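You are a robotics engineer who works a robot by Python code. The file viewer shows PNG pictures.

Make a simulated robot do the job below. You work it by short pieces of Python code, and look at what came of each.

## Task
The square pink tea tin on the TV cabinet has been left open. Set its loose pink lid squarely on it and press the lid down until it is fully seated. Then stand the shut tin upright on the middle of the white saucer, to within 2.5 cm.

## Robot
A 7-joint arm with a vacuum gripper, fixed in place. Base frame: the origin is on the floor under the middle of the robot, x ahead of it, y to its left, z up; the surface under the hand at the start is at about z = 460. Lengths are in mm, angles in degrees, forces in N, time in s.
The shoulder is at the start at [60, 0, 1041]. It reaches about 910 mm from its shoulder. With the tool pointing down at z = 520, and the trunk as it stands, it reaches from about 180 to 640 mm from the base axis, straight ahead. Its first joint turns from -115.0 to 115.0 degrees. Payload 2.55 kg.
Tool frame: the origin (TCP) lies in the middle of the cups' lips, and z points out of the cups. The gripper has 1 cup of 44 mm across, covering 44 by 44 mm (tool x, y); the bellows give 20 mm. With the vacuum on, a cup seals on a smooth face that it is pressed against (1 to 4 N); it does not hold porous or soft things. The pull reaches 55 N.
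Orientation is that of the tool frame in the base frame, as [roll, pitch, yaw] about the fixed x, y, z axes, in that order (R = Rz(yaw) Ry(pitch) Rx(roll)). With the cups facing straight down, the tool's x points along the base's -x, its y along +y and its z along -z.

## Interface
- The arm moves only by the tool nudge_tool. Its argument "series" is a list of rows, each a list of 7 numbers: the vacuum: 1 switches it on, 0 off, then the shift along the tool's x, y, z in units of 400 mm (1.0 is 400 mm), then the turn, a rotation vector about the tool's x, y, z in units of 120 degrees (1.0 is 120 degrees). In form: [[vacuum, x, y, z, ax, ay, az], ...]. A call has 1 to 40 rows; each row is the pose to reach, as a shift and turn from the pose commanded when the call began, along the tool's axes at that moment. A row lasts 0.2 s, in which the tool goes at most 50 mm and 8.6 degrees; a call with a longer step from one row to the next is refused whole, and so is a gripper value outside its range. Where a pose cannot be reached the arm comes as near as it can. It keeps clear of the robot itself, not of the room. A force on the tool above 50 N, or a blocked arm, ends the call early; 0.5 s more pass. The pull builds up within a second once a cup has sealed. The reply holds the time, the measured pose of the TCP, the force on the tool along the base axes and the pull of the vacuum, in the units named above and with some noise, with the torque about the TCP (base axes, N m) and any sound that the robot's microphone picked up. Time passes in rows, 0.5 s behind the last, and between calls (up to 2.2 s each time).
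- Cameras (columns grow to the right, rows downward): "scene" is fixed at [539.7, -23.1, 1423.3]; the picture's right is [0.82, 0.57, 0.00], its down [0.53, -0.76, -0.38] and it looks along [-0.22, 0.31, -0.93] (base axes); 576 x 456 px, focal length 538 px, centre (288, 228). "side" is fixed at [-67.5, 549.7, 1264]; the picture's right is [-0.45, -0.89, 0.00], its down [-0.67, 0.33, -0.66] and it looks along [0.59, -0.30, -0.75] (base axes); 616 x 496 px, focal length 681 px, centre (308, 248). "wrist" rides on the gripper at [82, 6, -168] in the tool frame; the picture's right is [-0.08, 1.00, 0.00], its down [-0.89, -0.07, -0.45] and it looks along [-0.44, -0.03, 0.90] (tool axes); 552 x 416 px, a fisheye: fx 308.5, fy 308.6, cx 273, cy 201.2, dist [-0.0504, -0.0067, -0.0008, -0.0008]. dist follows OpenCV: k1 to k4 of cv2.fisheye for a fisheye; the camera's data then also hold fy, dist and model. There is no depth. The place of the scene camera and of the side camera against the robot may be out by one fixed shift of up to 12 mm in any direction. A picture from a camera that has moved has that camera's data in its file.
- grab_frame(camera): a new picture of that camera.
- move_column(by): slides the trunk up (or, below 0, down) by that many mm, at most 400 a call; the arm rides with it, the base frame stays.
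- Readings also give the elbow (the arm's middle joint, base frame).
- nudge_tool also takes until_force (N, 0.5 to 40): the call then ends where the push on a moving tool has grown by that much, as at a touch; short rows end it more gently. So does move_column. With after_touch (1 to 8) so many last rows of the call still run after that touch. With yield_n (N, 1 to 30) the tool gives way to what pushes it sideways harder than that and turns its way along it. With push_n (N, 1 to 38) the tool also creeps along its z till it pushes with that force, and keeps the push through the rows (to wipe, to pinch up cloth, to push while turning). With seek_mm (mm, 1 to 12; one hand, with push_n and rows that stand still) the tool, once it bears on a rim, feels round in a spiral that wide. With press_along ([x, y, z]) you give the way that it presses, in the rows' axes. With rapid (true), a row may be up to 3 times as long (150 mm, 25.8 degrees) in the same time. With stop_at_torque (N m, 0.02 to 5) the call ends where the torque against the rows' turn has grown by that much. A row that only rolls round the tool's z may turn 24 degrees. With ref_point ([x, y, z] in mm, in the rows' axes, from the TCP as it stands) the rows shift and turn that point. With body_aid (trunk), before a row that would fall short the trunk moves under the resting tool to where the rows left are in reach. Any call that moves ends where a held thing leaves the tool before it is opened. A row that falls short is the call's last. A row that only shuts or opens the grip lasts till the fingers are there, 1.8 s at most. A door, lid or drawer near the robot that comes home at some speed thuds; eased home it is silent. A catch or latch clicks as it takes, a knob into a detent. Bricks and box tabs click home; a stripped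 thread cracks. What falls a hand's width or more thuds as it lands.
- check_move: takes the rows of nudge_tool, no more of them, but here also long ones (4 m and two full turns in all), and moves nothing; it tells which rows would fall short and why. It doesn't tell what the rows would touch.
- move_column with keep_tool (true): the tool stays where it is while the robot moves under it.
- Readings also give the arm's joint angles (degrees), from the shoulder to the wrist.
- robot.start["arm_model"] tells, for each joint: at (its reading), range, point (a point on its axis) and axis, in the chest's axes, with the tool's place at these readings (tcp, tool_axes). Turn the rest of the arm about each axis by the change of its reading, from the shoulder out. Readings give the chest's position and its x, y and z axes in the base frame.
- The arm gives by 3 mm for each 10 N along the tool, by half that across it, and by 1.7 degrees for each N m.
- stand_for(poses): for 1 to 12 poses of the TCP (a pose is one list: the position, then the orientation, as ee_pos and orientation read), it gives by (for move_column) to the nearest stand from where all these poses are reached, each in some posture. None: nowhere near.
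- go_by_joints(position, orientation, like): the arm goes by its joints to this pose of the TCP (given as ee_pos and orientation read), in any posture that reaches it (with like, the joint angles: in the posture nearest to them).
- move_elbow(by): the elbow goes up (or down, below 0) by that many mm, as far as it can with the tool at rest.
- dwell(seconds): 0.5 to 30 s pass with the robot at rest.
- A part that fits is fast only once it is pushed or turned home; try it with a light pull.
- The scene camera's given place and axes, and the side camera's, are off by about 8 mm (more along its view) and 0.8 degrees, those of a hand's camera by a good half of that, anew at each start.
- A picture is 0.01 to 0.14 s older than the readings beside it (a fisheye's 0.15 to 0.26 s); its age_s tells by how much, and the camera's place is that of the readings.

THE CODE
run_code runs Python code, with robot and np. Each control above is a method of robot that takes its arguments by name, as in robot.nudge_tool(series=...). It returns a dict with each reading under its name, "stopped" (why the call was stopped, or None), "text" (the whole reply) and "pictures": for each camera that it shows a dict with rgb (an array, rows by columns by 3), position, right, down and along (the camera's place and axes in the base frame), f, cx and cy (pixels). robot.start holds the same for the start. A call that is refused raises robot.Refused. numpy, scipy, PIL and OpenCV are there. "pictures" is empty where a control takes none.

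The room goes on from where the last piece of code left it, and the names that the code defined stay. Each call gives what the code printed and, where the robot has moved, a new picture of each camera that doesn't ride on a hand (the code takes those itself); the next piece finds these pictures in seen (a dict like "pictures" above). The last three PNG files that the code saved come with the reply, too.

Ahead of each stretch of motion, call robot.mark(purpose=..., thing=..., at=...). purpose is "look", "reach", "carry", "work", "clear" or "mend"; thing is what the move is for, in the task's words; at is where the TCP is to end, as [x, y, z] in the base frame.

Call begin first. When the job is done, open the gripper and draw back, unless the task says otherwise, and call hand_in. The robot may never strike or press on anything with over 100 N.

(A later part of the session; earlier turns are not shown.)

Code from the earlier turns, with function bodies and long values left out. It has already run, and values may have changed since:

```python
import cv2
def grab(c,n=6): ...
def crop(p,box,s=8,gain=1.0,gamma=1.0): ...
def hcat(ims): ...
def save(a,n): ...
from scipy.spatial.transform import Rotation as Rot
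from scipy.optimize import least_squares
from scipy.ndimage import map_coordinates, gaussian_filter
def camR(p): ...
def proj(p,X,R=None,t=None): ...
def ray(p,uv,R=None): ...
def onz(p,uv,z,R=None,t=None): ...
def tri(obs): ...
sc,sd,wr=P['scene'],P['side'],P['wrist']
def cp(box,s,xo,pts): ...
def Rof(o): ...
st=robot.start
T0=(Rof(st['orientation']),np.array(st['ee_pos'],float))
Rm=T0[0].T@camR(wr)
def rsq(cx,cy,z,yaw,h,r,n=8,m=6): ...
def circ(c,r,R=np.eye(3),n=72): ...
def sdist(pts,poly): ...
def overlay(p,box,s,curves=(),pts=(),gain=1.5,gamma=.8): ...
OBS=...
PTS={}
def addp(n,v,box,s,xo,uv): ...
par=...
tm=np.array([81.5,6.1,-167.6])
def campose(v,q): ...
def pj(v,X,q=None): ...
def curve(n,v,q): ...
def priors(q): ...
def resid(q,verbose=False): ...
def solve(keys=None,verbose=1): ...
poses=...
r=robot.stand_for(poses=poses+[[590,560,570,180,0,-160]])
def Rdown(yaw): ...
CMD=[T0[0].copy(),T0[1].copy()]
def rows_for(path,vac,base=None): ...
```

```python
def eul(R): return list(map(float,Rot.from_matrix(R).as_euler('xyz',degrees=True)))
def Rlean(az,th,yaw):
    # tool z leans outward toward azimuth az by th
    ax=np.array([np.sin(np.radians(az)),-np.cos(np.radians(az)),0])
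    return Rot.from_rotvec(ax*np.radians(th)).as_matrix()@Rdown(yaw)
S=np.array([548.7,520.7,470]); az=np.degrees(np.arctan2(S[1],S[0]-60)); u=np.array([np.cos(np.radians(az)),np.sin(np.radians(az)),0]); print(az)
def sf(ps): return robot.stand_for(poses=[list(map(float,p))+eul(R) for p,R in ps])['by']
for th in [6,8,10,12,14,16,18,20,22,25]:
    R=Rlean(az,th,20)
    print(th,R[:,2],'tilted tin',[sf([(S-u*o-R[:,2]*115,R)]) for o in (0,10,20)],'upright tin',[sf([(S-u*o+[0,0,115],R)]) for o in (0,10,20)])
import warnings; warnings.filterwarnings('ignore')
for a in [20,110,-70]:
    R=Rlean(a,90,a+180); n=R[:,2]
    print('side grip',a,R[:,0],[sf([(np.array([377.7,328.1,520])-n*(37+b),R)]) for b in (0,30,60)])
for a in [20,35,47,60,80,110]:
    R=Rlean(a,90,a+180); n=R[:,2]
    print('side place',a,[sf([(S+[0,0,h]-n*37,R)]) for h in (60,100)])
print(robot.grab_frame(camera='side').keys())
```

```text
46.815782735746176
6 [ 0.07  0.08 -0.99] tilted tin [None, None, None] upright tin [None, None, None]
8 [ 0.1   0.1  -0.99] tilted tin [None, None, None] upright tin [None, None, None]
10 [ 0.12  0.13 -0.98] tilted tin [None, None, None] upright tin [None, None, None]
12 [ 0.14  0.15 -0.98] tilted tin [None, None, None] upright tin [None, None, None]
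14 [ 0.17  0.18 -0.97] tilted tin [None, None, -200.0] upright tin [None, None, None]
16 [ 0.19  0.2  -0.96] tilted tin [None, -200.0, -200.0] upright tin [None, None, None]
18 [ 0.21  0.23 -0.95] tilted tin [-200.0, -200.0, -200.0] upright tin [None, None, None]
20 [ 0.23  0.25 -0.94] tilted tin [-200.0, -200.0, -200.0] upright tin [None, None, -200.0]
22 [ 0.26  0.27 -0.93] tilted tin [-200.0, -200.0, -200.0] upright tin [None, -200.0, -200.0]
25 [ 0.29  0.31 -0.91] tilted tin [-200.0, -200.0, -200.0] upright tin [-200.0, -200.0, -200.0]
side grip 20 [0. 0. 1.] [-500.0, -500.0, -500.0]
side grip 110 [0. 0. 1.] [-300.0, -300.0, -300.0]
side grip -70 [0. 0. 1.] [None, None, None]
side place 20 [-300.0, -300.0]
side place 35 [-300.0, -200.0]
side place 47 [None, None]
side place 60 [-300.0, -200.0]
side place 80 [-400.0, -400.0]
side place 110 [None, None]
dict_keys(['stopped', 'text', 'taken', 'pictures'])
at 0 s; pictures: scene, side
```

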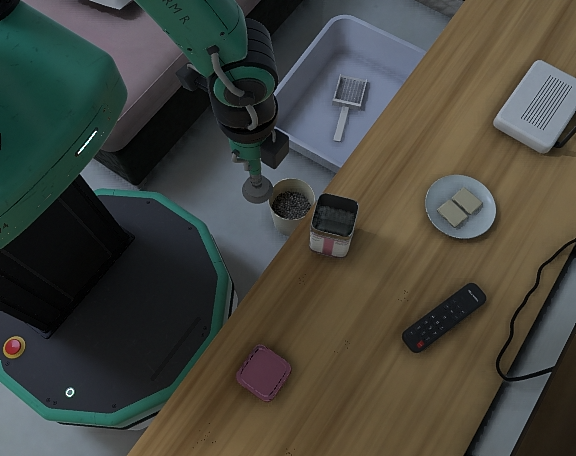

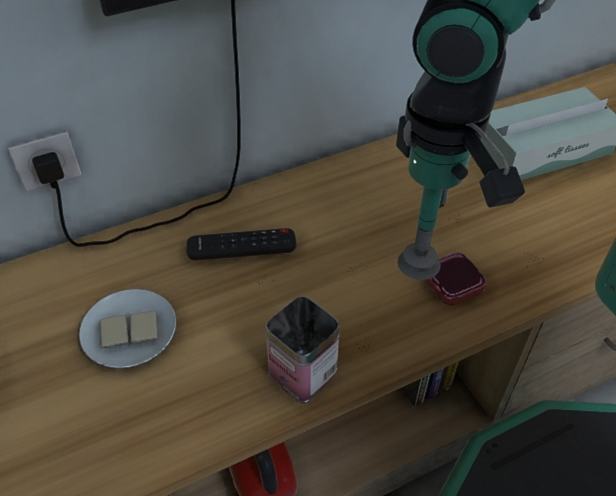

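```python
am=st['arm_model']; Q0=np.array(am['at']); RNG=np.array(am['range']); PT=np.array(am['point']); AX=np.array(am['axis']); AX/=np.linalg.norm(AX,axis=1)[:,None]
def fk(q,allp=False):
    R=np.eye(3);t=np.zeros(3);ps=[]
    for i in range(7):
        ps.append(R@PT[i]+t)
        Ri=Rot.from_rotvec(AX[i]*np.radians(q[i]-Q0[i])).as_matrix()
        t=R@(PT[i]-Ri@PT[i])+t; R=R@Ri
    p=R@np.array(am['tcp'])+t; Rt=R@np.array(am['tool_axes']).T
    return (p,Rt,np.array(ps)) if allp else (p,Rt)
CH=np.array(st['chest position'],float); CA=np.array(st['chest axes']).T
print(CA@fk(Q0)[0]+CH)
def ik(p,R,dz=None,q0=None,m=0.):
    q0=np.array([-46,70,10,25,0,50,30.]) if q0 is None else np.array(q0,float)
    def f(x):
        pp,RR=fk(x[:7]); z=x[7] if dz is None else dz
        return np.r_[CA@pp+CH+[0,0,z]-p,30*np.degrees(Rot.from_matrix(CA@RR@R.T).as_rotvec()),1e-3*(x[:7]-q0)]
    lo=np.r_[RNG[:,0]+m,-590];hi=np.r_[RNG[:,1]-m,390]
    s=least_squares(f,np.clip(np.r_[q0,-150],lo+.01,hi-.01),bounds=(lo,hi))
    return s.x,np.linalg.norm(s.fun[:3])
for m in (0,3):
  for th in [0,8,10,12,14,16,18,20,22]:
    R=Rlean(az,th,20); x,e=ik(S+[0,0,115]+u*60,R,m=m)
    print(m,th,'TCP short of centre %.1f'%(e-60),'tilted bottom short %.1f'%(e-60-115*np.sin(np.radians(th))),x)
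print('sofa',onz(sc,(115,150),450,*campose(sc,par)),'table edge',onz(sc,(200,355),460,*campose(sc,par)),onz(sc,(420,60),460,*campose(sc,par)),'back',onz(sd,(0,263),460,*campose(sd,par)),onz(sd,(390,137),460,*campose(sd,par)))
```

```text
[292.95 230.7  732.88]
0 0 TCP short of centre 108.0 tilted bottom short 108.0 [-46.85  90.01 -12.87  46.5   -0.    55.    26.87 -38.82]
0 8 TCP short of centre 56.0 tilted bottom short 40.0 [-46.86  90.01 -12.87  39.01  -0.01  55.    26.88 -80.1 ]
0 10 TCP short of centre 43.8 tilted bottom short 23.8 [-46.86  90.02 -12.87  37.12  -0.01  55.    26.88 -91.54]
0 12 TCP short of centre 31.9 tilted bottom short 8.0 [ -46.86   90.01  -12.87   35.23   -0.02   55.     26.89 -103.45]
0 14 TCP short of centre 20.3 tilted bottom short -7.5 [ -46.86   90.01  -12.87   33.33   -0.02   55.     26.89 -115.79]
0 16 TCP short of centre 9.2 tilted bottom short -22.5 [ -46.86   90.01  -12.87   31.42   -0.02   55.     26.89 -128.54]
0 18 TCP short of centre -1.6 tilted bottom short -37.1 [ -46.86   90.01  -12.87   29.5    -0.03   55.     26.89 -141.71]
0 20 TCP short of centre -12.0 tilted bottom short -51.3 [ -46.86   90.01  -12.87   27.58   -0.03   55.     26.89 -155.28]
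0 22 TCP short of centre -21.9 tilted bottom short -65.0 [ -46.86   90.01  -12.87   25.65   -0.03   55.     26.9  -169.26]
3 0 TCP short of centre 115.2 tilted bottom short 115.2 [-46.85  90.01 -12.87  49.39   0.    52.    26.87 -24.72]
3 8 TCP short of centre 61.5 tilted bottom short 45.5 [-46.86  90.01 -12.87  41.94  -0.01  52.    26.88 -65.01]
3 10 TCP short of centre 48.8 tilted bottom short 28.8 [-46.86  90.01 -12.87  40.06  -0.01  52.    26.88 -76.24]
3 12 TCP short of centre 36.5 tilted bottom short 12.6 [-46.86  90.02 -12.87  38.17  -0.02  52.    26.89 -87.92]
3 14 TCP short of centre 24.5 tilted bottom short -3.4 [ -46.86   90.01  -12.87   36.28   -0.02   52.     26.89 -100.07]
3 16 TCP short of centre 12.8 tilted bottom short -18.9 [ -46.86   90.01  -12.87   34.37   -0.02   52.     26.89 -112.64]
3 18 TCP short of centre 1.6 tilted bottom short -34.0 [ -46.86   90.01  -12.87   32.47   -0.03   52.     26.89 -125.66]
3 20 TCP short of centre -9.3 tilted bottom short -48.6 [ -46.86   90.01  -12.87   30.55   -0.03   52.     26.89 -139.09]
3 22 TCP short of centre -19.8 tilted bottom short -62.8 [ -46.86   90.01  -12.87   28.62   -0.03   52.     26.9  -152.93]
sofa [-101.14  241.36  450.  ] table edge [307.72  11.88 460.  ] [309.34 790.61 460.  ] back [763.88 665.16 460.  ] [762.61 -42.64 460.  ]
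at 0 s; pictures: none, as the robot has not moved
```

```python
for p,y in [([420,50,465],0),([420,60,600],0),([390,240,620],15),([378,328,620],20),([378,328,550],20)]:
    print(p,ik(np.array(p),Rdown(y),dz=-120,q0=Q0,m=3))
LOG=[]
def rep(r):
    LOG.append(r); print({k:r[k] for k in r if k not in ('text','pictures','chest axes','elbow')}); return r
VIEWS=[]
def snap(r,idn,n=5):
    out=[]
    for c in ('scene','side','wrist'):
        v=grab(c,n); v['T']=(Rof(r['orientation']),np.array(r['ee_pos'],float)); v['id']=idn; out.append(v)
    VIEWS.append(out); return out
robot.mark(purpose='reach',thing='pink lid',at=[420,50,477])
r=rep(robot.move_column(by=-120))
sc1,sd1,wr1=snap(r,1)
print(wr1['T'][0].T@(wr1['position']-wr1['T'][1]))
def show(v,names,s=7,pad=12,gain=1.7,pts=()):
    cs=[pj(v,curve(n,v,par)) for n in names]; a=np.vstack(cs); H,W=v['avg'].shape[:2]
    box=(max(0,int(a[:,0].min())-pad),max(0,int(a[:,1].min())-pad),min(W,int(a[:,0].max())+pad),min(H,int(a[:,1].max())+pad))
    print(v['name'],names,box,s)
    return overlay(v,box,s,cs,pts,gain)
save(hcat([show(wr1,['rim','tinbot'],6),show(wr1,['lidtop','lidbot'],7)]),'a.png')
save(hcat([show(sc1,['cup'],8),show(sd1,['cup'],8),show(wr1,['cup'],5)]),'b.png')
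```

```text
[420, 50, 465] (array([  -8.11,   46.2 ,   26.5 ,   97.28,    0.02,   10.02,    8.1 , -150.  ]), np.float64(0.06593920902426191))
[420, 60, 600] (array([  -9.65,   20.78,   28.68,  105.58,    0.01,   24.95,    9.66, -150.  ]), np.float64(1.7199313135765115))
[390, 240, 620] (array([ -36.15,   24.82,   24.47,   97.98,    0.  ,   32.73,   21.17, -150.  ]), np.float64(0.0007083210024788458))
[378, 328, 620] (array([ -45.97,   32.78,   21.08,   87.5 ,    0.  ,   38.64,   25.99, -150.  ]), np.float64(1.1882185849101061e-05))
[378, 328, 550] (array([ -45.97,   41.7 ,   23.24,   83.39,    0.  ,   31.68,   25.99, -150.  ]), np.float64(0.0007777685237832096))
{'stopped': None, 'time_s': 2.0, 'ee_pos': [294.6, 233.6, 611.4], 'orientation': [-179.9, 0.0, -179.8], 'contact_force': [0.4, 0.8, -0.1], 'moment': [0.01, 0.0, -0.01], 'pull': 0.1, 'joint angles': [-44.9, 13.5, 30.8, 112.5, 0.0, 23.2, 44.8], 'trunk travel left (down, up)': [-473.0, 517.0], 'chest position': [0.3, 1.4, 922.5]}
[  82.77    7.3  -168.11]
wrist ['rim', 'tinbot'] (307, 157, 434, 309) 6
wrist ['lidtop', 'lidbot'] (97, 208, 184, 286) 7
scene ['cup'] (237, 198, 288, 247) 8
side ['cup'] (375, 301, 436, 356) 8
wrist ['cup'] (219, 159, 315, 247) 5
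at 2 s; pictures: scene, side, a.png, b.png
```

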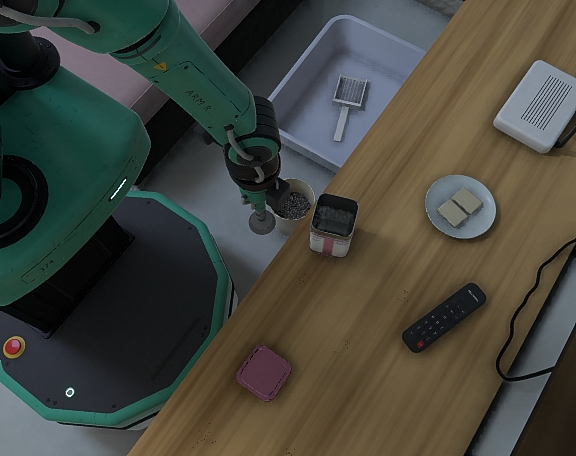

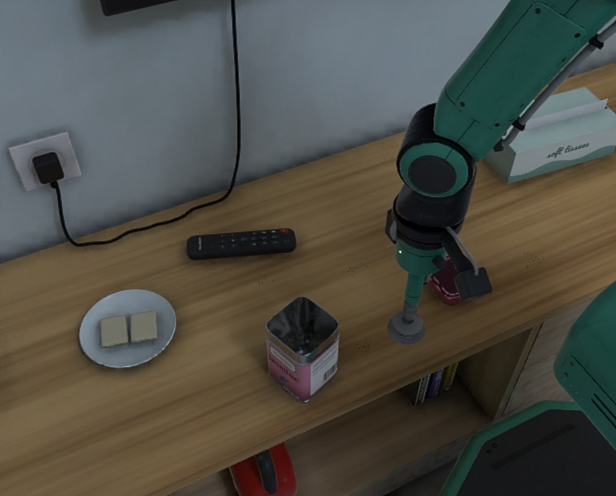

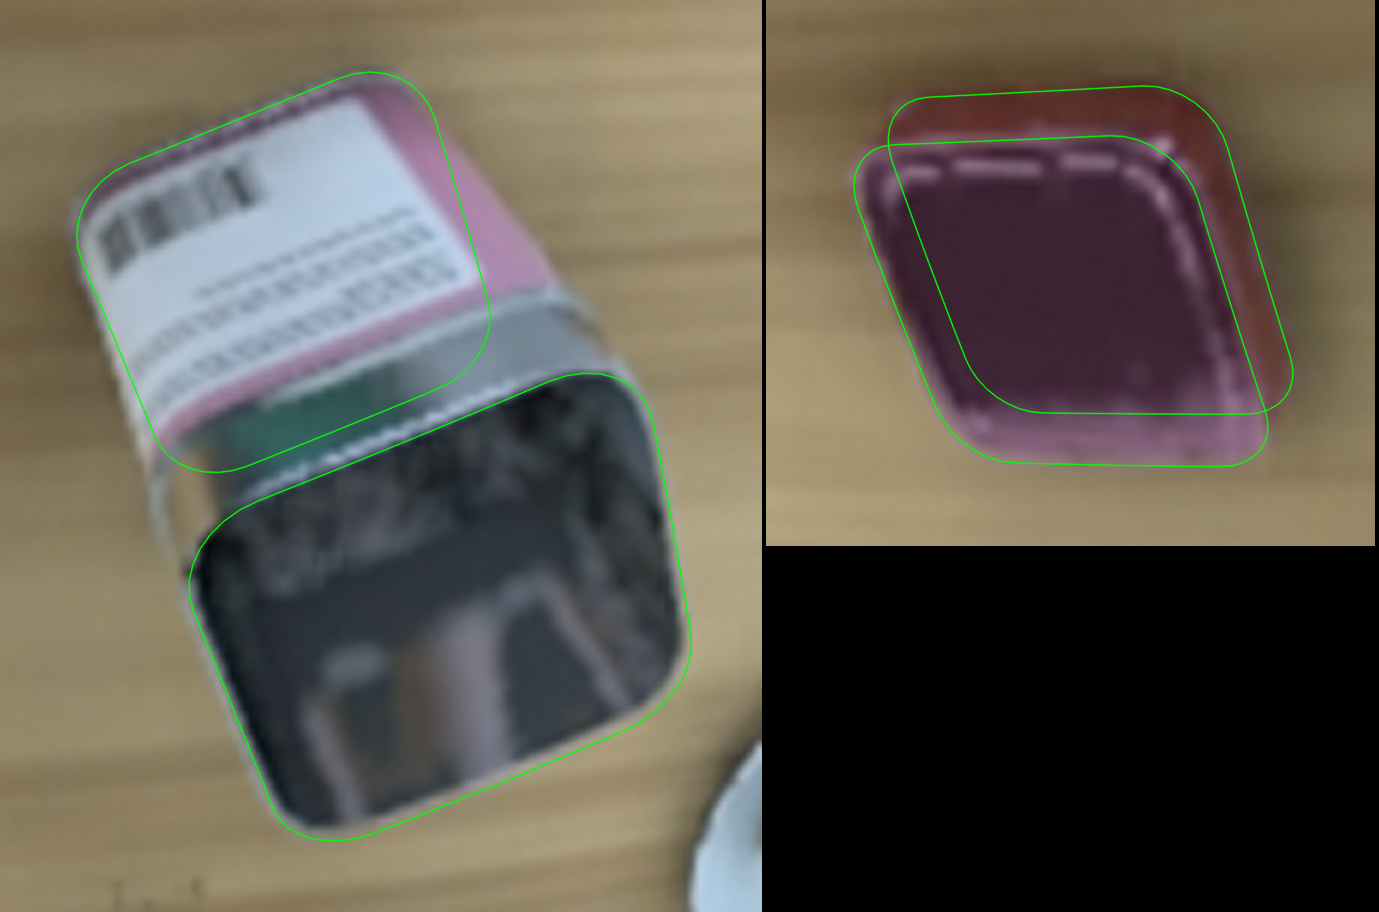

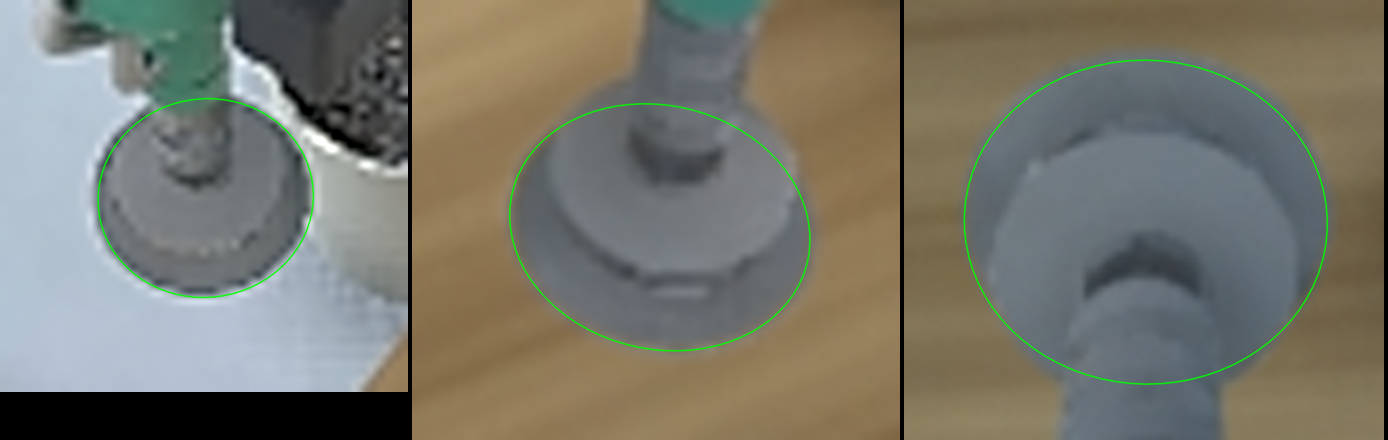

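```python
for i in range(3):
    p=robot.grab_frame(camera='wrist')['pictures']['wrist']; print(list(p['position']),list(p['right']),list(p['along']))
np.set_printoptions(precision=4); print(wr1['T'][0].T@camR(wr1)); print(Rm); np.set_printoptions(precision=2)
Rm=Rot.from_matrix([Rm,wr1['T'][0].T@camR(wr1)]).mean().as_matrix()
tm=np.array([81.9,6.3,-167.8])
def fixT(vs):
    w=vs[2]; R=camR(w)@Rm.T; t=w['position']-R@tm
    for v in vs: v['Tm']=v.get('Tm',v['T']); v['T']=(R,t)
    print('tcp from cam',t,np.array(eul(R)),'meas',vs[0]['Tm'][1])
fixT([sc,sd,wr]); fixT(VIEWS[0])
def samp(v,uv,sig=0.5):
    a=v['avg']; k='g%g'%sig
    if k not in v: v[k]=np.dstack([gaussian_filter(a[...,c],sig) for c in range(3)])
    return np.stack([map_coordinates(v[k][...,c],[uv[...,1]-.5,uv[...,0]-.5],order=3,mode='nearest') for c in range(3)],-1)
def resample(poly,step):
    P2=np.vstack([poly,poly[:1]]); s=np.r_[0,np.cumsum(np.linalg.norm(np.diff(P2,axis=0),axis=1))]
    t=np.arange(0,s[-1]-step/2,step); q=np.c_[np.interp(t,s,P2[:,0]),np.interp(t,s,P2[:,1])]
    d=np.roll(q,-1,0)-np.roll(q,1,0); n=np.c_[d[:,1],-d[:,0]]; n/=np.linalg.norm(n,axis=1)[:,None]
    if ((q-q.mean(0))*n).sum()<0: n=-n
    return q,n
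def edges(v,poly,fn,w=3,step=2,sel=None,minS=0):
    q,n=resample(poly,step)
    if sel is not None: m=sel(q,n); q,n=q[m],n[m]
    ts=np.arange(-w,w+.01,.1); g=np.gradient(fn(samp(v,q[:,None]+n[:,None]*ts[None,:,None])),.1,axis=1)
    i=g.argmax(1); ok=(i>1)&(i<len(ts)-2)&(g.max(1)>minS)
    return (q+n*ts[i][:,None])[ok]
lum=lambda c:c.mean(-1); wood=lambda c:c[...,1]-c[...,2]; woodr=lambda c:c[...,0]-c[...,2]; grn=lambda c:c[...,1]
# inner edge of the rim (dark -> bright outward)
new=[]
for v in (sc,sd,wr,wr1): new.append((v,'rimin',edges(v,pj(v,curve('rim',v,par)),lum,w=3.5,minS=4)))
save(hcat([show(v,['rim'],s,6,pts=[p]) for (v,_,p),s in zip(new,(7,5,5,4))]),'a.png')
```

```text
[np.float64(211.8), np.float64(240.9), np.float64(779.5)] [np.float64(0.0778), np.float64(0.9969), np.float64(-0.0035)] [np.float64(0.4452), np.float64(-0.0379), np.float64(-0.8946)]
[np.float64(211.8), np.float64(240.9), np.float64(779.5)] [np.float64(0.0778), np.float64(0.9969), np.float64(-0.0035)] [np.float64(0.4452), np.float64(-0.0379), np.float64(-0.8946)]
[np.float64(211.8), np.float64(240.9), np.float64(779.5)] [np.float64(0.0778), np.float64(0.9969), np.float64(-0.0035)] [np.float64(0.4452), np.float64(-0.0379), np.float64(-0.8946)]
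[[-0.0813 -0.8918 -0.4451]
 [ 0.9967 -0.0719 -0.0379]
 [ 0.0018 -0.4467  0.8947]]
[[-0.0787 -0.8924 -0.4444]
 [ 0.9969 -0.0712 -0.0336]
 [-0.0016 -0.4457  0.8952]]
tcp from cam [294.05 234.65 731.86] [-180.     -0.02 -179.83] meas [293.3 234.4 732.5]
tcp from cam [293.79 234.2  611.76] [-179.8     0.02 -179.87] meas [294.6 233.6 611.4]
scene ['rim'] (305, 187, 364, 242) 7
side ['rim'] (260, 290, 344, 361) 5
wrist ['rim'] (313, 161, 390, 237) 5
wrist ['rim'] (332, 213, 428, 303) 4
at 2 s; pictures: a.png
```

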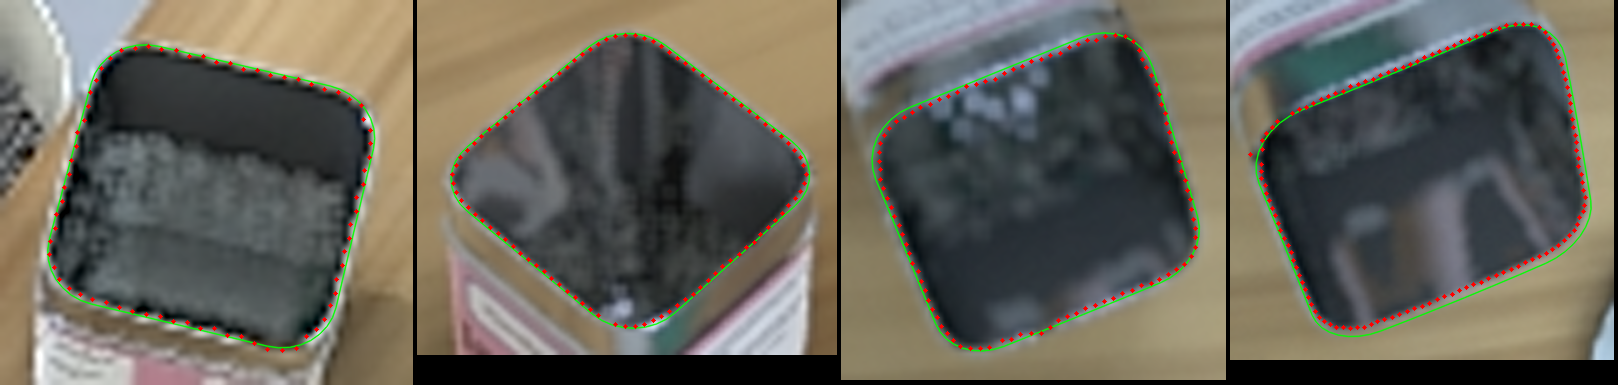

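```python
OBS=[o for o in OBS if o[1]!='rim']+[(v,'rim',p) for v,_,p in new]
par['tinb']=np.array([2.2])
def priors(q):
    r=[q['scene']/[5,5,8,.5,.5,.5],q['side']/[5,5,8,.5,.5,.5],q['wrist']/[3,3,4,.3,.3,.3],q['common']/5,(q['table']-460)/6,(q['tinb']-2)/1]
    for k in q:
        if k.startswith('pose'): r.append(q[k]/[.35,.35,.35,.08,.08,.08])
    return r
def tool(v,q):
    d=q.get('pose%s'%v.get('id',0),np.zeros(6))
    return Rot.from_rotvec(np.radians(d[3:])).as_matrix()@v['T'][0], v['T'][1]+d[:3]
def campose(v,q):
    d=q[v['name']]; dR=Rot.from_rotvec(np.radians(d[3:])).as_matrix()
    if v['name']=='wrist':
        R,t=tool(v,q); R0=R@Rm; return R0@dR, t+R@tm+R0@d[:3]
    R0=camR(v); return R0@dR, v['position']+R0@d[:3]+q['common']
_curve=curve
def curve(n,v,q):
    if n=='cup':
        R,t=tool(v,q); return circ(t,22,R)
    return _curve(n,v,q)
par['pose0']=np.zeros(6);par['pose1']=np.zeros(6)
OBS+=[(sc1,'cup',cp((237,198),8,0,[(94,195),(108,250),(150,287),(205,298),(265,280),(303,240),(314,190),(105,145),(140,110)])),
(sd1,'cup',cp((375,301),8,412,[(509,215),(525,275),(580,325),(670,351),(750,335),(800,290),(813,240)]))]
solve()
def smooth(wps,n):
    # wps: list of (p,R); bezier through control points, eased
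    from math import comb
    out=[];K=len(wps)-1;R0=wps[0][1]
    C=np.array([np.r_[p,Rot.from_matrix(R@R0.T).as_rotvec()] for p,R in wps])
    for i in range(1,n+1):
        s=i/n; s=s*s*(3-2*s)
        c=sum(comb(K,k)*s**k*(1-s)**(K-k)*C[k] for k in range(K+1))
        out.append((c[:3],Rot.from_rotvec(c[3:]).as_matrix()@R0))
    return out
def go(path,vac,**kw):
    r=robot.nudge_tool(series=rows_for(path,vac),**kw)
    if r['stopped'] is None and 'push_n' not in kw: CMD[0]=path[-1][1].copy(); CMD[1]=np.array(path[-1][0],float)
    else: print('TEXT',r['text'])
    return rep(r)
CMD=[Rof([-179.9,0,-179.85]),np.array([294.0,234.2,611.7])]
path=smooth([(CMD[1],CMD[0]),(np.array([par['lid'][0]-15,par['lid'][1]+22,580]),Rdown(0)),(np.array([par['lid'][0],par['lid'][1],515]),Rdown(0))],12)
print(robot.check_move(series=rows_for(path,0))['text'])
```

```text
scene  lidtop 12 mean 0.31 rms 0.44
side  lidtop 12 mean -0.03 rms 0.26
side  lidbot 7 mean 0.08 rms 0.31
wrist  lidtop 12 mean -0.29 rms 0.37
wrist  lidbot 6 mean -0.12 rms 0.48
scene  cup 9 mean -0.04 rms 0.23
side  cup 9 mean 0.02 rms 0.15
wrist  cup 11 mean 0.06 rms 0.17
scene  saucer 12 mean -0.06 rms 0.27
side  saucer 14 mean -0.03 rms 0.37
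wrist  saucer 10 mean 0.37 rms 0.77
side  tinbot 7 mean -0.12 rms 0.31
scene  tinbot 5 mean -0.01 rms 0.30
wrist  tinbot 4 mean 0.27 rms 0.30
scene  rim 73 mean 0.04 rms 0.27
side  rim 95 mean 0.09 rms 0.22
wrist  rim 100 mean -0.05 rms 0.35
wrist 1 rim 126 mean -0.06 rms 0.31
scene 1 cup 9 mean 0.45 rms 0.47
side 1 cup 7 mean 0.08 rms 0.16
scene [-2.24 -7.66 10.92  0.   -0.5   0.51] +- [3.55 4.02 4.37 0.17 0.17 0.22]
side [ 2.1  -6.36  1.71  0.22  0.14 -0.36] +- [3.46 3.92 4.14 0.14 0.17 0.19]
wrist [ 3.23 -2.67  1.78  0.01  0.09 -0.01] +- [0.51 0.45 0.7  0.14 0.15 0.21]
common [-2.83  0.62  2.14] +- [3.54 3.35 3.98]
tin [377.62 328.21 573.13  19.77  34.84  12.96] +- [0.65 0.55 0.79 0.36 0.13 0.46]
lid [419.64  51.62 478.41  -0.06  37.2   13.76] +- [1.03 0.95 1.36 0.58 0.2  0.73]
table [461.31] +- [1.41]
saucer [548.02 519.93 473.89  67.76] +- [1.62 1.47 1.71 0.28]
tinb [2.32] +- [0.35]
red [614.8  244.51 479.55] +- [1.54 1.41 1.92]
logo [649.43 373.82 477.36] +- [1.75 1.61 2.01]
b1 [534.41 562.46 469.23] +- [1.87 1.66 2.16]
b2 [579.7  551.73 471.5 ] +- [1.94 1.74 2.13]
b3 [514.38 488.79 470.81] +- [1.63 1.4  2.  ]
b4 [559.31 476.73 471.25] +- [1.71 1.5  2.02]
led [  85.72 -193.72  258.34] +- [2.53 2.8  4.63]
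pose0 [-0.35 -0.11 -0.37 -0.07  0.05 -0.03] +- [0.33 0.29 0.37 0.08 0.08 0.07]
pose1 [ 0.37  0.1   0.34  0.08 -0.06  0.03] +- [0.34 0.29 0.37 0.09 0.08 0.07]
every row is in reach
at 2 s; pictures: scene, side
```

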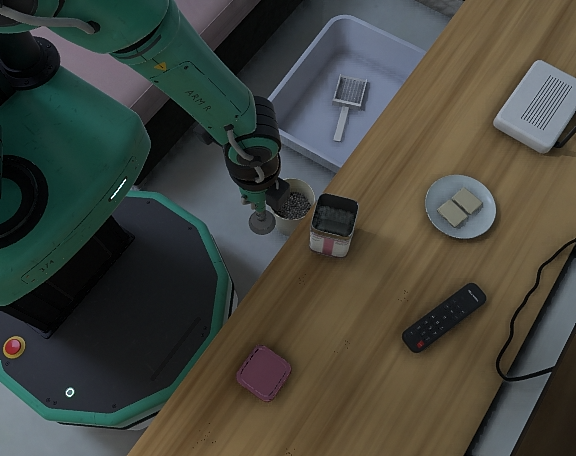

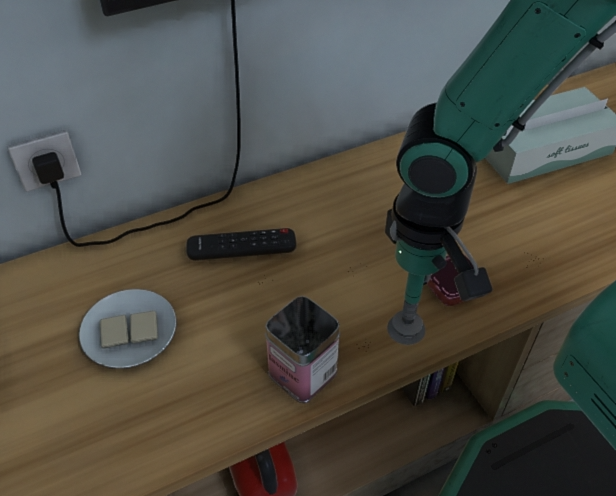

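```python
robot.mark(purpose='reach',thing='pink lid',at=[420,52,478])
path=smooth([(CMD[1],CMD[0]),(np.array([par['lid'][0]-15,par['lid'][1]+22,575]),Rdown(0)),(np.array([par['lid'][0],par['lid'][1],500]),Rdown(0))],12)
r=go(path,0)
sc2,sd2,wr2=snap(r,2); fixT(VIEWS[-1]); par['pose2']=np.zeros(6)
save(hcat([show(wr2,['lidtop','lidbot','cup'],6),show(wr2,['rim','tinbot'],5)]),'a.png')
save(hcat([show(sc2,['cup','lidtop'],8),show(sd2,['cup','lidtop'],8)]),'b.png')
```

```text
{'stopped': None, 'time_s': 5.3, 'ee_pos': [418.6, 51.4, 499.5], 'orientation': [-179.9, -0.1, -179.8], 'contact_force': [0.6, 0.1, -0.5], 'moment': [-0.02, -0.01, 0.02], 'pull': 0.1, 'joint angles': [-8.1, 34.9, 35.0, 95.8, -0.2, 14.3, 8.2], "joints allow a turn about the tool's z of": [160.0, -180.0], 'trunk travel left (down, up)': [-473.0, 517.0], 'chest position': [1.2, 1.2, 922.3]}
tcp from cam [417.79  51.61 499.66] [-179.83   -0.11 -179.93] meas [418.6  51.4 499.5]
wrist ['lidtop', 'lidbot', 'cup'] (196, 116, 336, 252) 6
wrist ['rim', 'tinbot'] (512, 78, 552, 234) 5
scene ['cup', 'lidtop'] (224, 333, 303, 413) 8
side ['cup', 'lidtop'] (412, 240, 498, 310) 8
at 5 s; pictures: scene, side, a.png, b.png
```

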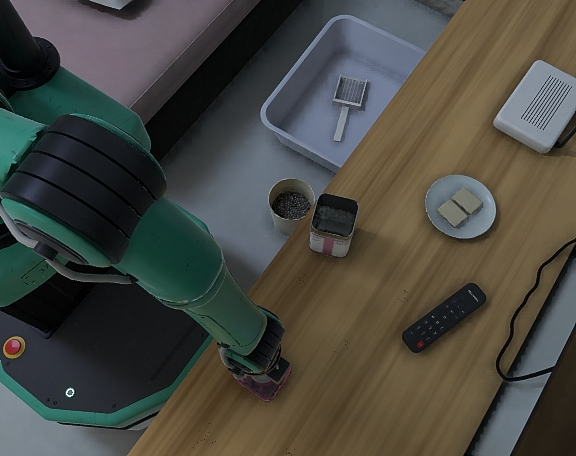

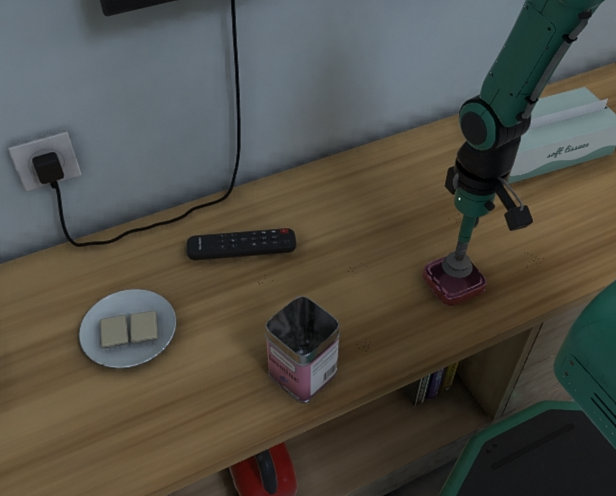

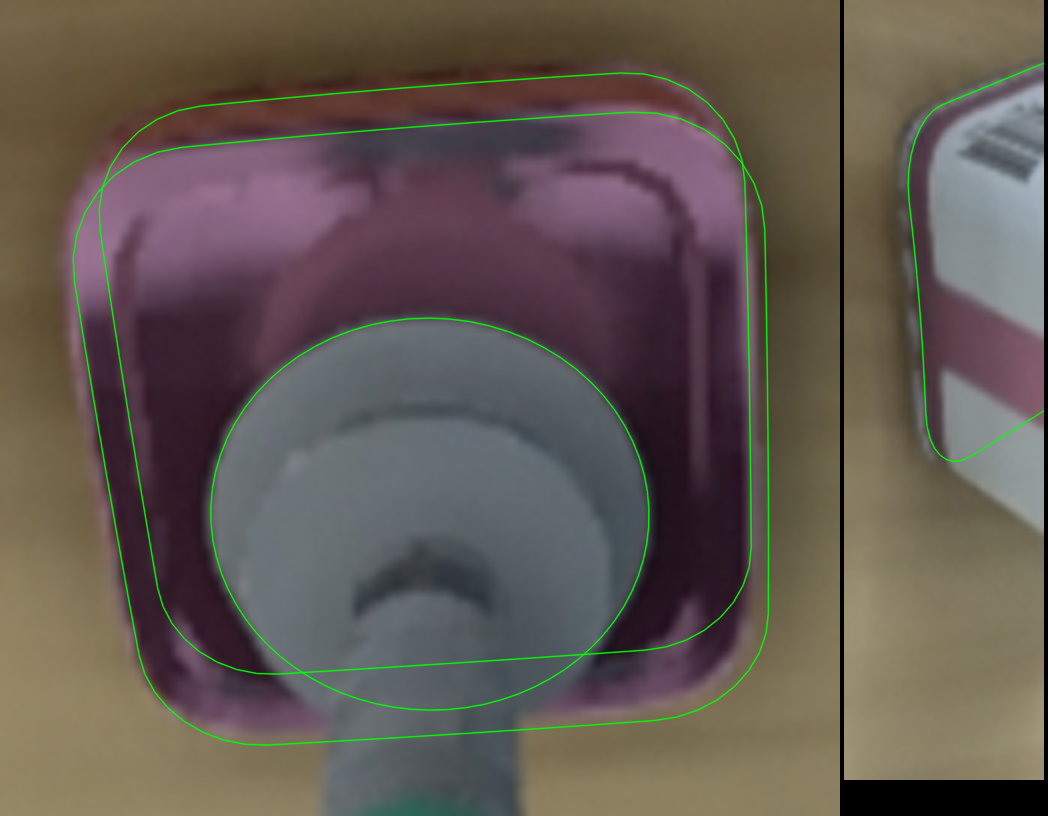

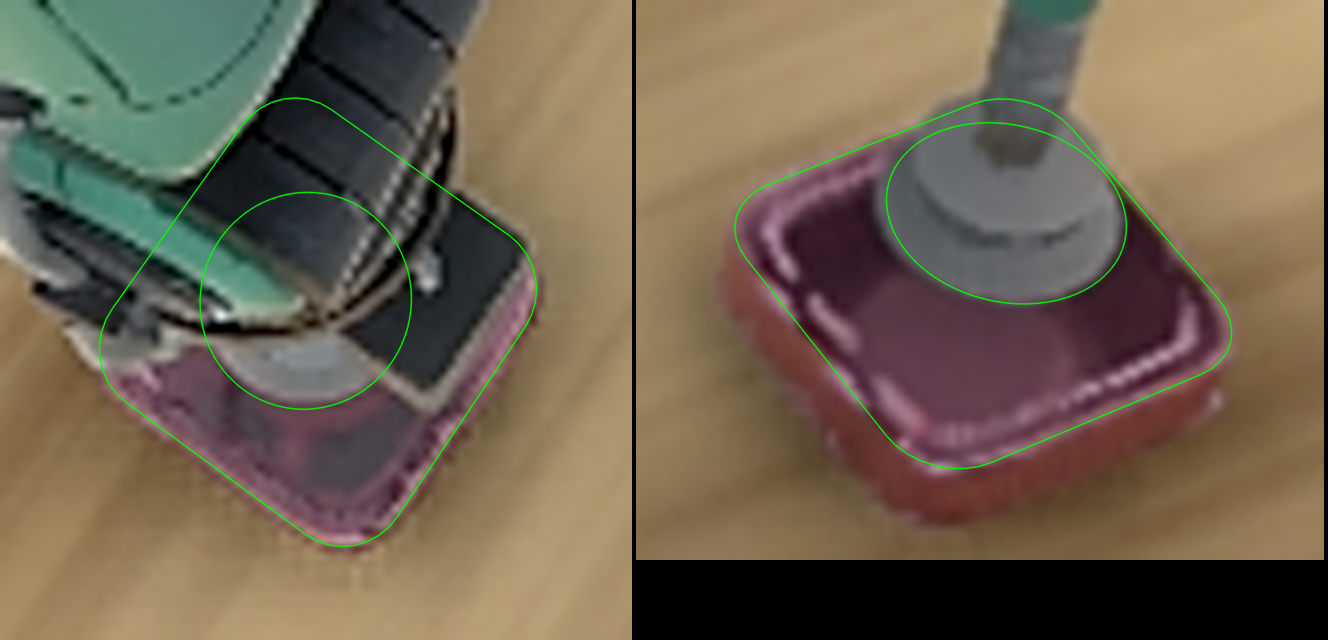

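```python
woodn=lambda c:100*(c[...,1]-c[...,2])/(c.mean(-1)+30)
e2=edges(wr2,pj(wr2,curve('lidtop',wr2,par))+[-1.3,-1.5],wood,w=3,step=3,sel=lambda q,n:(n[:,1]>-.4)&~((q[:,0]>240)&(q[:,0]<290)))
save(hcat([overlay(wr2,(196,116,336,252),7,[],[e2],2.0),crop(sd2,(412,240,498,310),8,1.7,.8)]),'a.png')
save(hcat([crop(wr1,(97,208,184,286),8,2,.8),crop(wr2,(505,78,552,234),6,2,.8)]),'b.png')
```

```text
at 5 s; pictures: a.png, b.png
```

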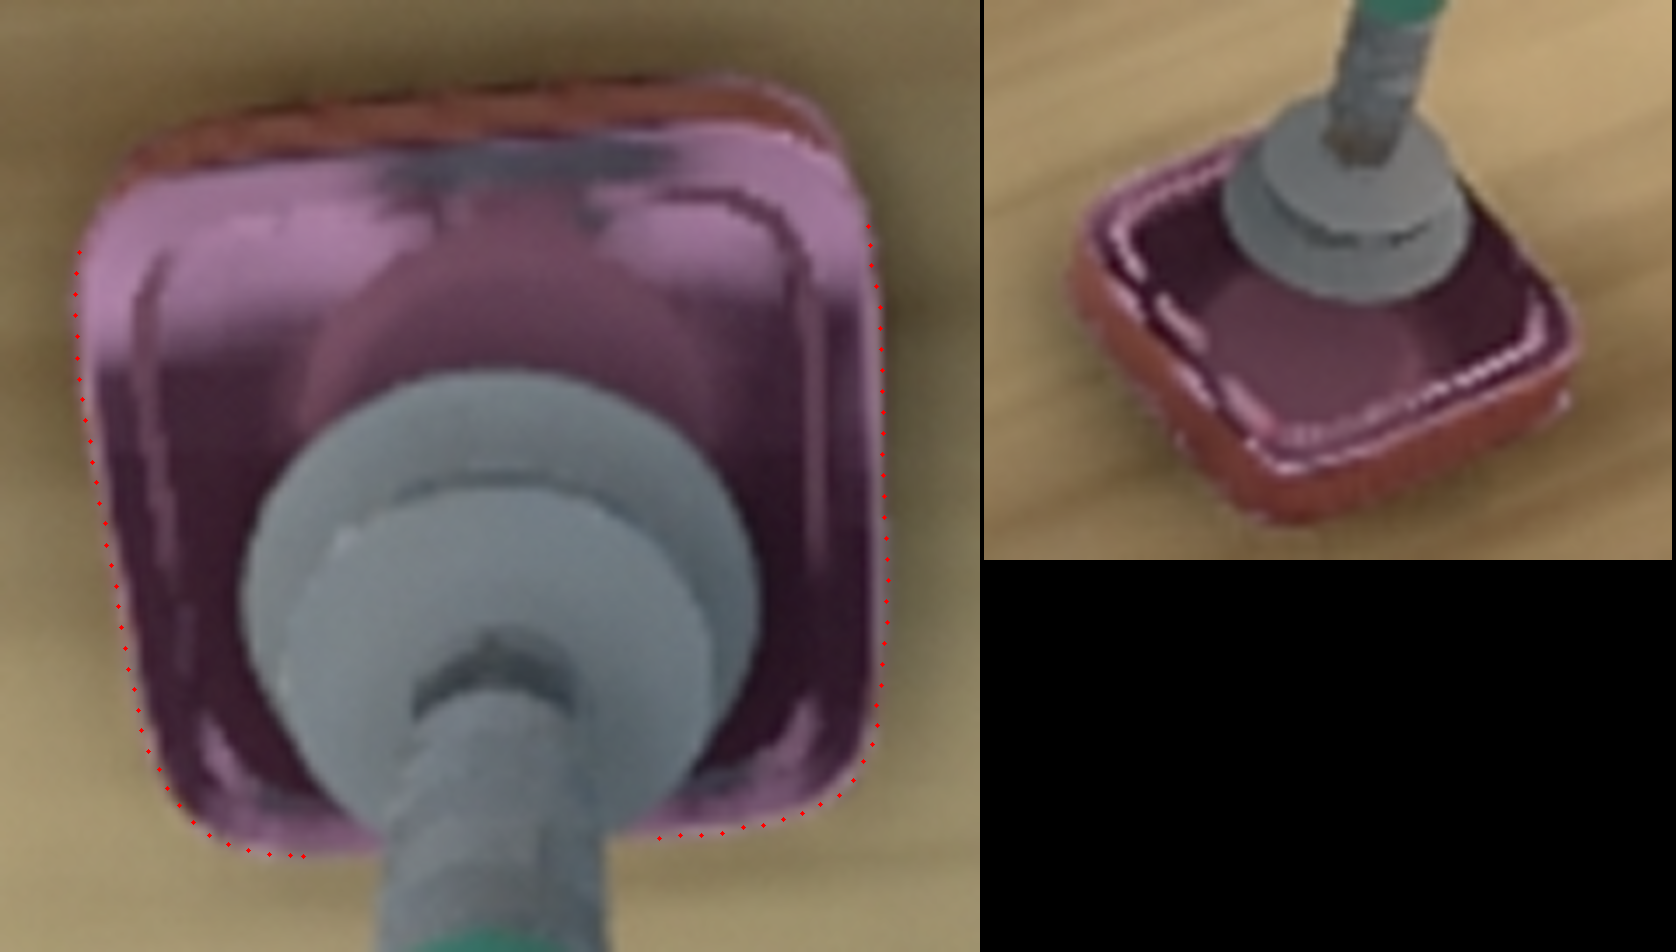

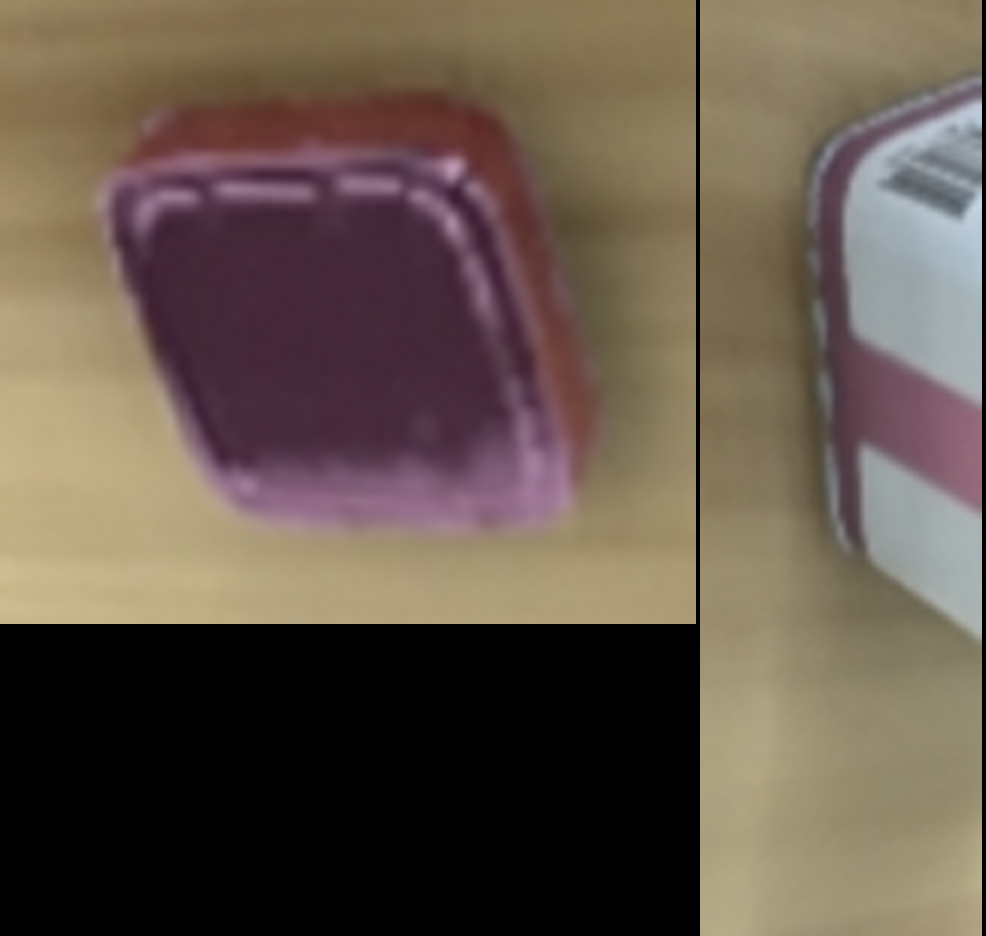

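```python
OBS+=[(wr2,'lidtop',e2),(wr2,'lidtop',cp((196,116),7,0,[(200,165),(300,150),(450,138),(600,126),(720,119),(800,135)])),
(wr2,'lidbot',cp((196,116),7,0,[(180,122),(300,100),(450,87),(600,76),(720,71),(800,92)])),
(wr1,'lidtop',cp((97,208),8,0,[(100,200),(135,320),(185,435),(260,522),(400,531),(520,532),(573,495),(535,350),(490,205),(400,150),(280,156),(160,162)])),
(wr1,'lidbot',cp((97,208),8,0,[(180,103),(300,97),(430,92),(505,125),(555,260),(598,410)])),
(wr2,'tinbot',cp((505,78),6,700,[(970,72),(900,100),(835,132),(808,200),(812,330),(822,450),(835,540)])),
(sd2,'cup',cp((412,240),8,984,[(1222,200),(1240,250),(1290,288),(1360,303),(1425,288),(1463,250),(1470,220)])),
(sc2,'cup',cp((224,333),8,0,[(225,368),(260,395),(300,403),(340,395)]))]
solve()
print(tool(wr2,par)[1],CMD[1])
save(hcat([show(wr2,['lidtop','lidbot','cup'],6),show(sd2,['cup','lidtop'],8)]),'a.png')
```

```text
scene  lidtop 12 mean 0.23 rms 0.42
side  lidtop 12 mean -0.09 rms 0.29
side  lidbot 7 mean -0.14 rms 0.37
wrist  lidtop 12 mean -0.37 rms 0.43
wrist  lidbot 6 mean -0.29 rms 0.56
scene  cup 9 mean -0.02 rms 0.23
side  cup 9 mean 0.05 rms 0.19
wrist  cup 11 mean 0.14 rms 0.29
scene  saucer 12 mean -0.07 rms 0.28
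side  saucer 14 mean -0.03 rms 0.36
wrist  saucer 10 mean 0.37 rms 0.79
side  tinbot 7 mean -0.16 rms 0.36
scene  tinbot 5 mean -0.24 rms 0.40
wrist  tinbot 4 mean 0.25 rms 0.29
scene  rim 73 mean 0.02 rms 0.28
side  rim 95 mean 0.09 rms 0.21
wrist  rim 100 mean -0.05 rms 0.35
wrist 1 rim 126 mean -0.05 rms 0.31
scene 1 cup 9 mean 0.46 rms 0.52
side 1 cup 7 mean 0.12 rms 0.20
wrist 2 lidtop 73 mean 0.01 rms 0.40
wrist 2 lidtop 6 mean -0.23 rms 0.37
wrist 2 lidbot 6 mean 0.44 rms 0.52
wrist 1 lidtop 12 mean 0.09 rms 0.29
wrist 1 lidbot 6 mean -0.05 rms 0.23
wrist 2 tinbot 7 mean 0.20 rms 0.43
side 2 cup 7 mean 0.44 rms 0.47
scene 2 cup 4 mean 0.04 rms 0.53
scene [-4.92 -5.57  9.49  0.08 -0.31  0.83] +- [3.57 3.77 4.13 0.14 0.16 0.13]
side [-0.53 -7.29 -0.43  0.17  0.33 -0.13] +- [3.22 3.9  3.97 0.1  0.09 0.14]
wrist [ 3.42 -2.27  0.71  0.07  0.04  0.27] +- [0.32 0.37 0.59 0.11 0.09 0.14]
common [-2.94  0.7   3.05] +- [3.57 3.25 3.96]
tin [378.55 328.11 572.64  19.43  35.01  13.12] +- [0.52 0.39 0.6  0.3  0.11 0.45]
lid [418.58  50.68 478.23  -0.22  37.45  14.28] +- [0.43 0.4  0.67 0.25 0.12 0.39]
table [460.55] +- [0.7]
saucer [550.62 519.84 472.94  68.05] +- [1.2  0.93 1.36 0.22]
tinb [2.56] +- [0.29]
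red [615.86 242.87 478.7 ] +- [1.15 0.86 1.54]
logo [651.48 372.5  476.41] +- [1.35 0.99 1.67]
b1 [537.19 562.66 468.29] +- [1.49 1.18 1.9 ]
b2 [582.61 551.62 470.52] +- [1.53 1.19 1.85]
b3 [516.63 488.76 469.89] +- [1.32 0.98 1.73]
b4 [561.67 476.38 470.3 ] +- [1.37 1.01 1.74]
led [  82.71 -192.7   257.9 ] +- [1.63 2.04 3.83]
pose0 [-0.25 -0.31 -0.34 -0.08  0.07 -0.08] +- [0.3  0.3  0.34 0.07 0.07 0.07]
pose1 [ 0.22 -0.01  0.15  0.01 -0.01 -0.04] +- [0.28 0.27 0.29 0.07 0.07 0.06]
pose2 [ 0.04  0.33  0.14  0.07 -0.06  0.12] +- [0.33 0.36 0.34 0.08 0.08 0.08]
[417.83  51.94 499.81] [419.64  51.62 500.  ]
wrist ['lidtop', 'lidbot', 'cup'] (194, 114, 334, 250) 6
side ['cup', 'lidtop'] (412, 240, 498, 310) 8
at 5 s; pictures: a.png
```

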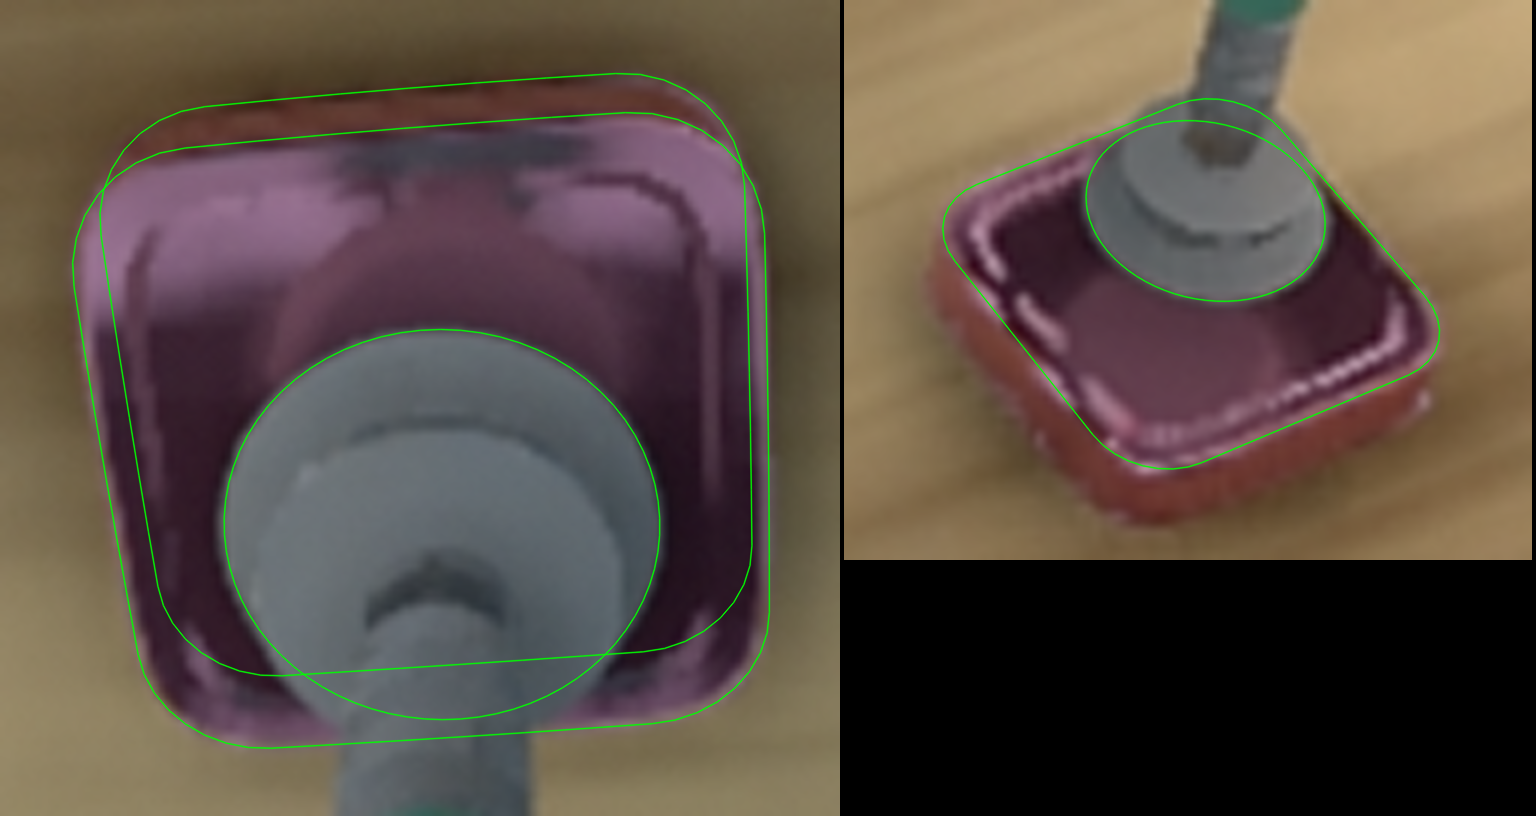

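```python
tgt=CMD[1]+[0.7,-1.2,-22.3]
path=smooth([(CMD[1],CMD[0]),(tgt+[0,0,8],Rdown(0)),(tgt,Rdown(0))],6); path+=[path[-1]]*3
r=go(path,[0,0,0]+[1]*6)
print(r['text'])
sc3,sd3,wr3=snap(r,3); fixT(VIEWS[-1]); par['pose3']=np.zeros(6)
save(hcat([show(wr3,['lidtop','lidbot','cup'],6),show(sd3,['cup','lidtop'],8)]),'a.png')
```

```text
{'stopped': None, 'time_s': 7.7, 'ee_pos': [418.8, 49.3, 478.7], 'orientation': [-180.0, 0.0, -179.8], 'contact_force': [-0.9, 0.1, 1.5], 'mean force': [-0.24, -0.04, 0.3], 'moment': [0.0, -0.02, 0.04], 'pull': 54.9, 'joint angles': [-7.7, 39.0, 35.5, 92.8, 0.2, 12.8, 7.4], "joints allow a turn about the tool's z of": [160.0, -180.0], 'trunk travel left (down, up)': [-473.0, 517.0], 'chest position': [-2.0, 0.4, 922.0]}
time_s: 7.7
ee_pos: [418.8, 49.3, 478.7]
orientation: [-180.0, 0.0, -179.8]
contact_force: [-0.9, 0.1, 1.5]
mean force: [-0.24, -0.04, 0.3]
moment: [0.0, -0.02, 0.04]
pull: 54.9
joint angles: [-7.7, 39.0, 35.5, 92.8, 0.2, 12.8, 7.4]
elbow: [315.4, 38.8, 1052.6]
joints allow a turn about the tool's z of: [160.0, -180.0]
trunk travel left (down, up): [-473.0, 517.0]
chest position: [-2.0, 0.4, 922.0]
chest axes: [[1.0, 0.0, 0.002], [0.0, 1.0, -0.001], [-0.002, 0.001, 1.0]]
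tcp from cam [417.56  50.1  479.57] [-179.99   -0.02 -179.84] meas [418.8  49.3 478.7]
wrist ['lidtop', 'lidbot', 'cup'] (190, 121, 341, 267) 6
side ['cup', 'lidtop'] (412, 240, 498, 310) 8
at 8 s; pictures: scene, side, a.png
```

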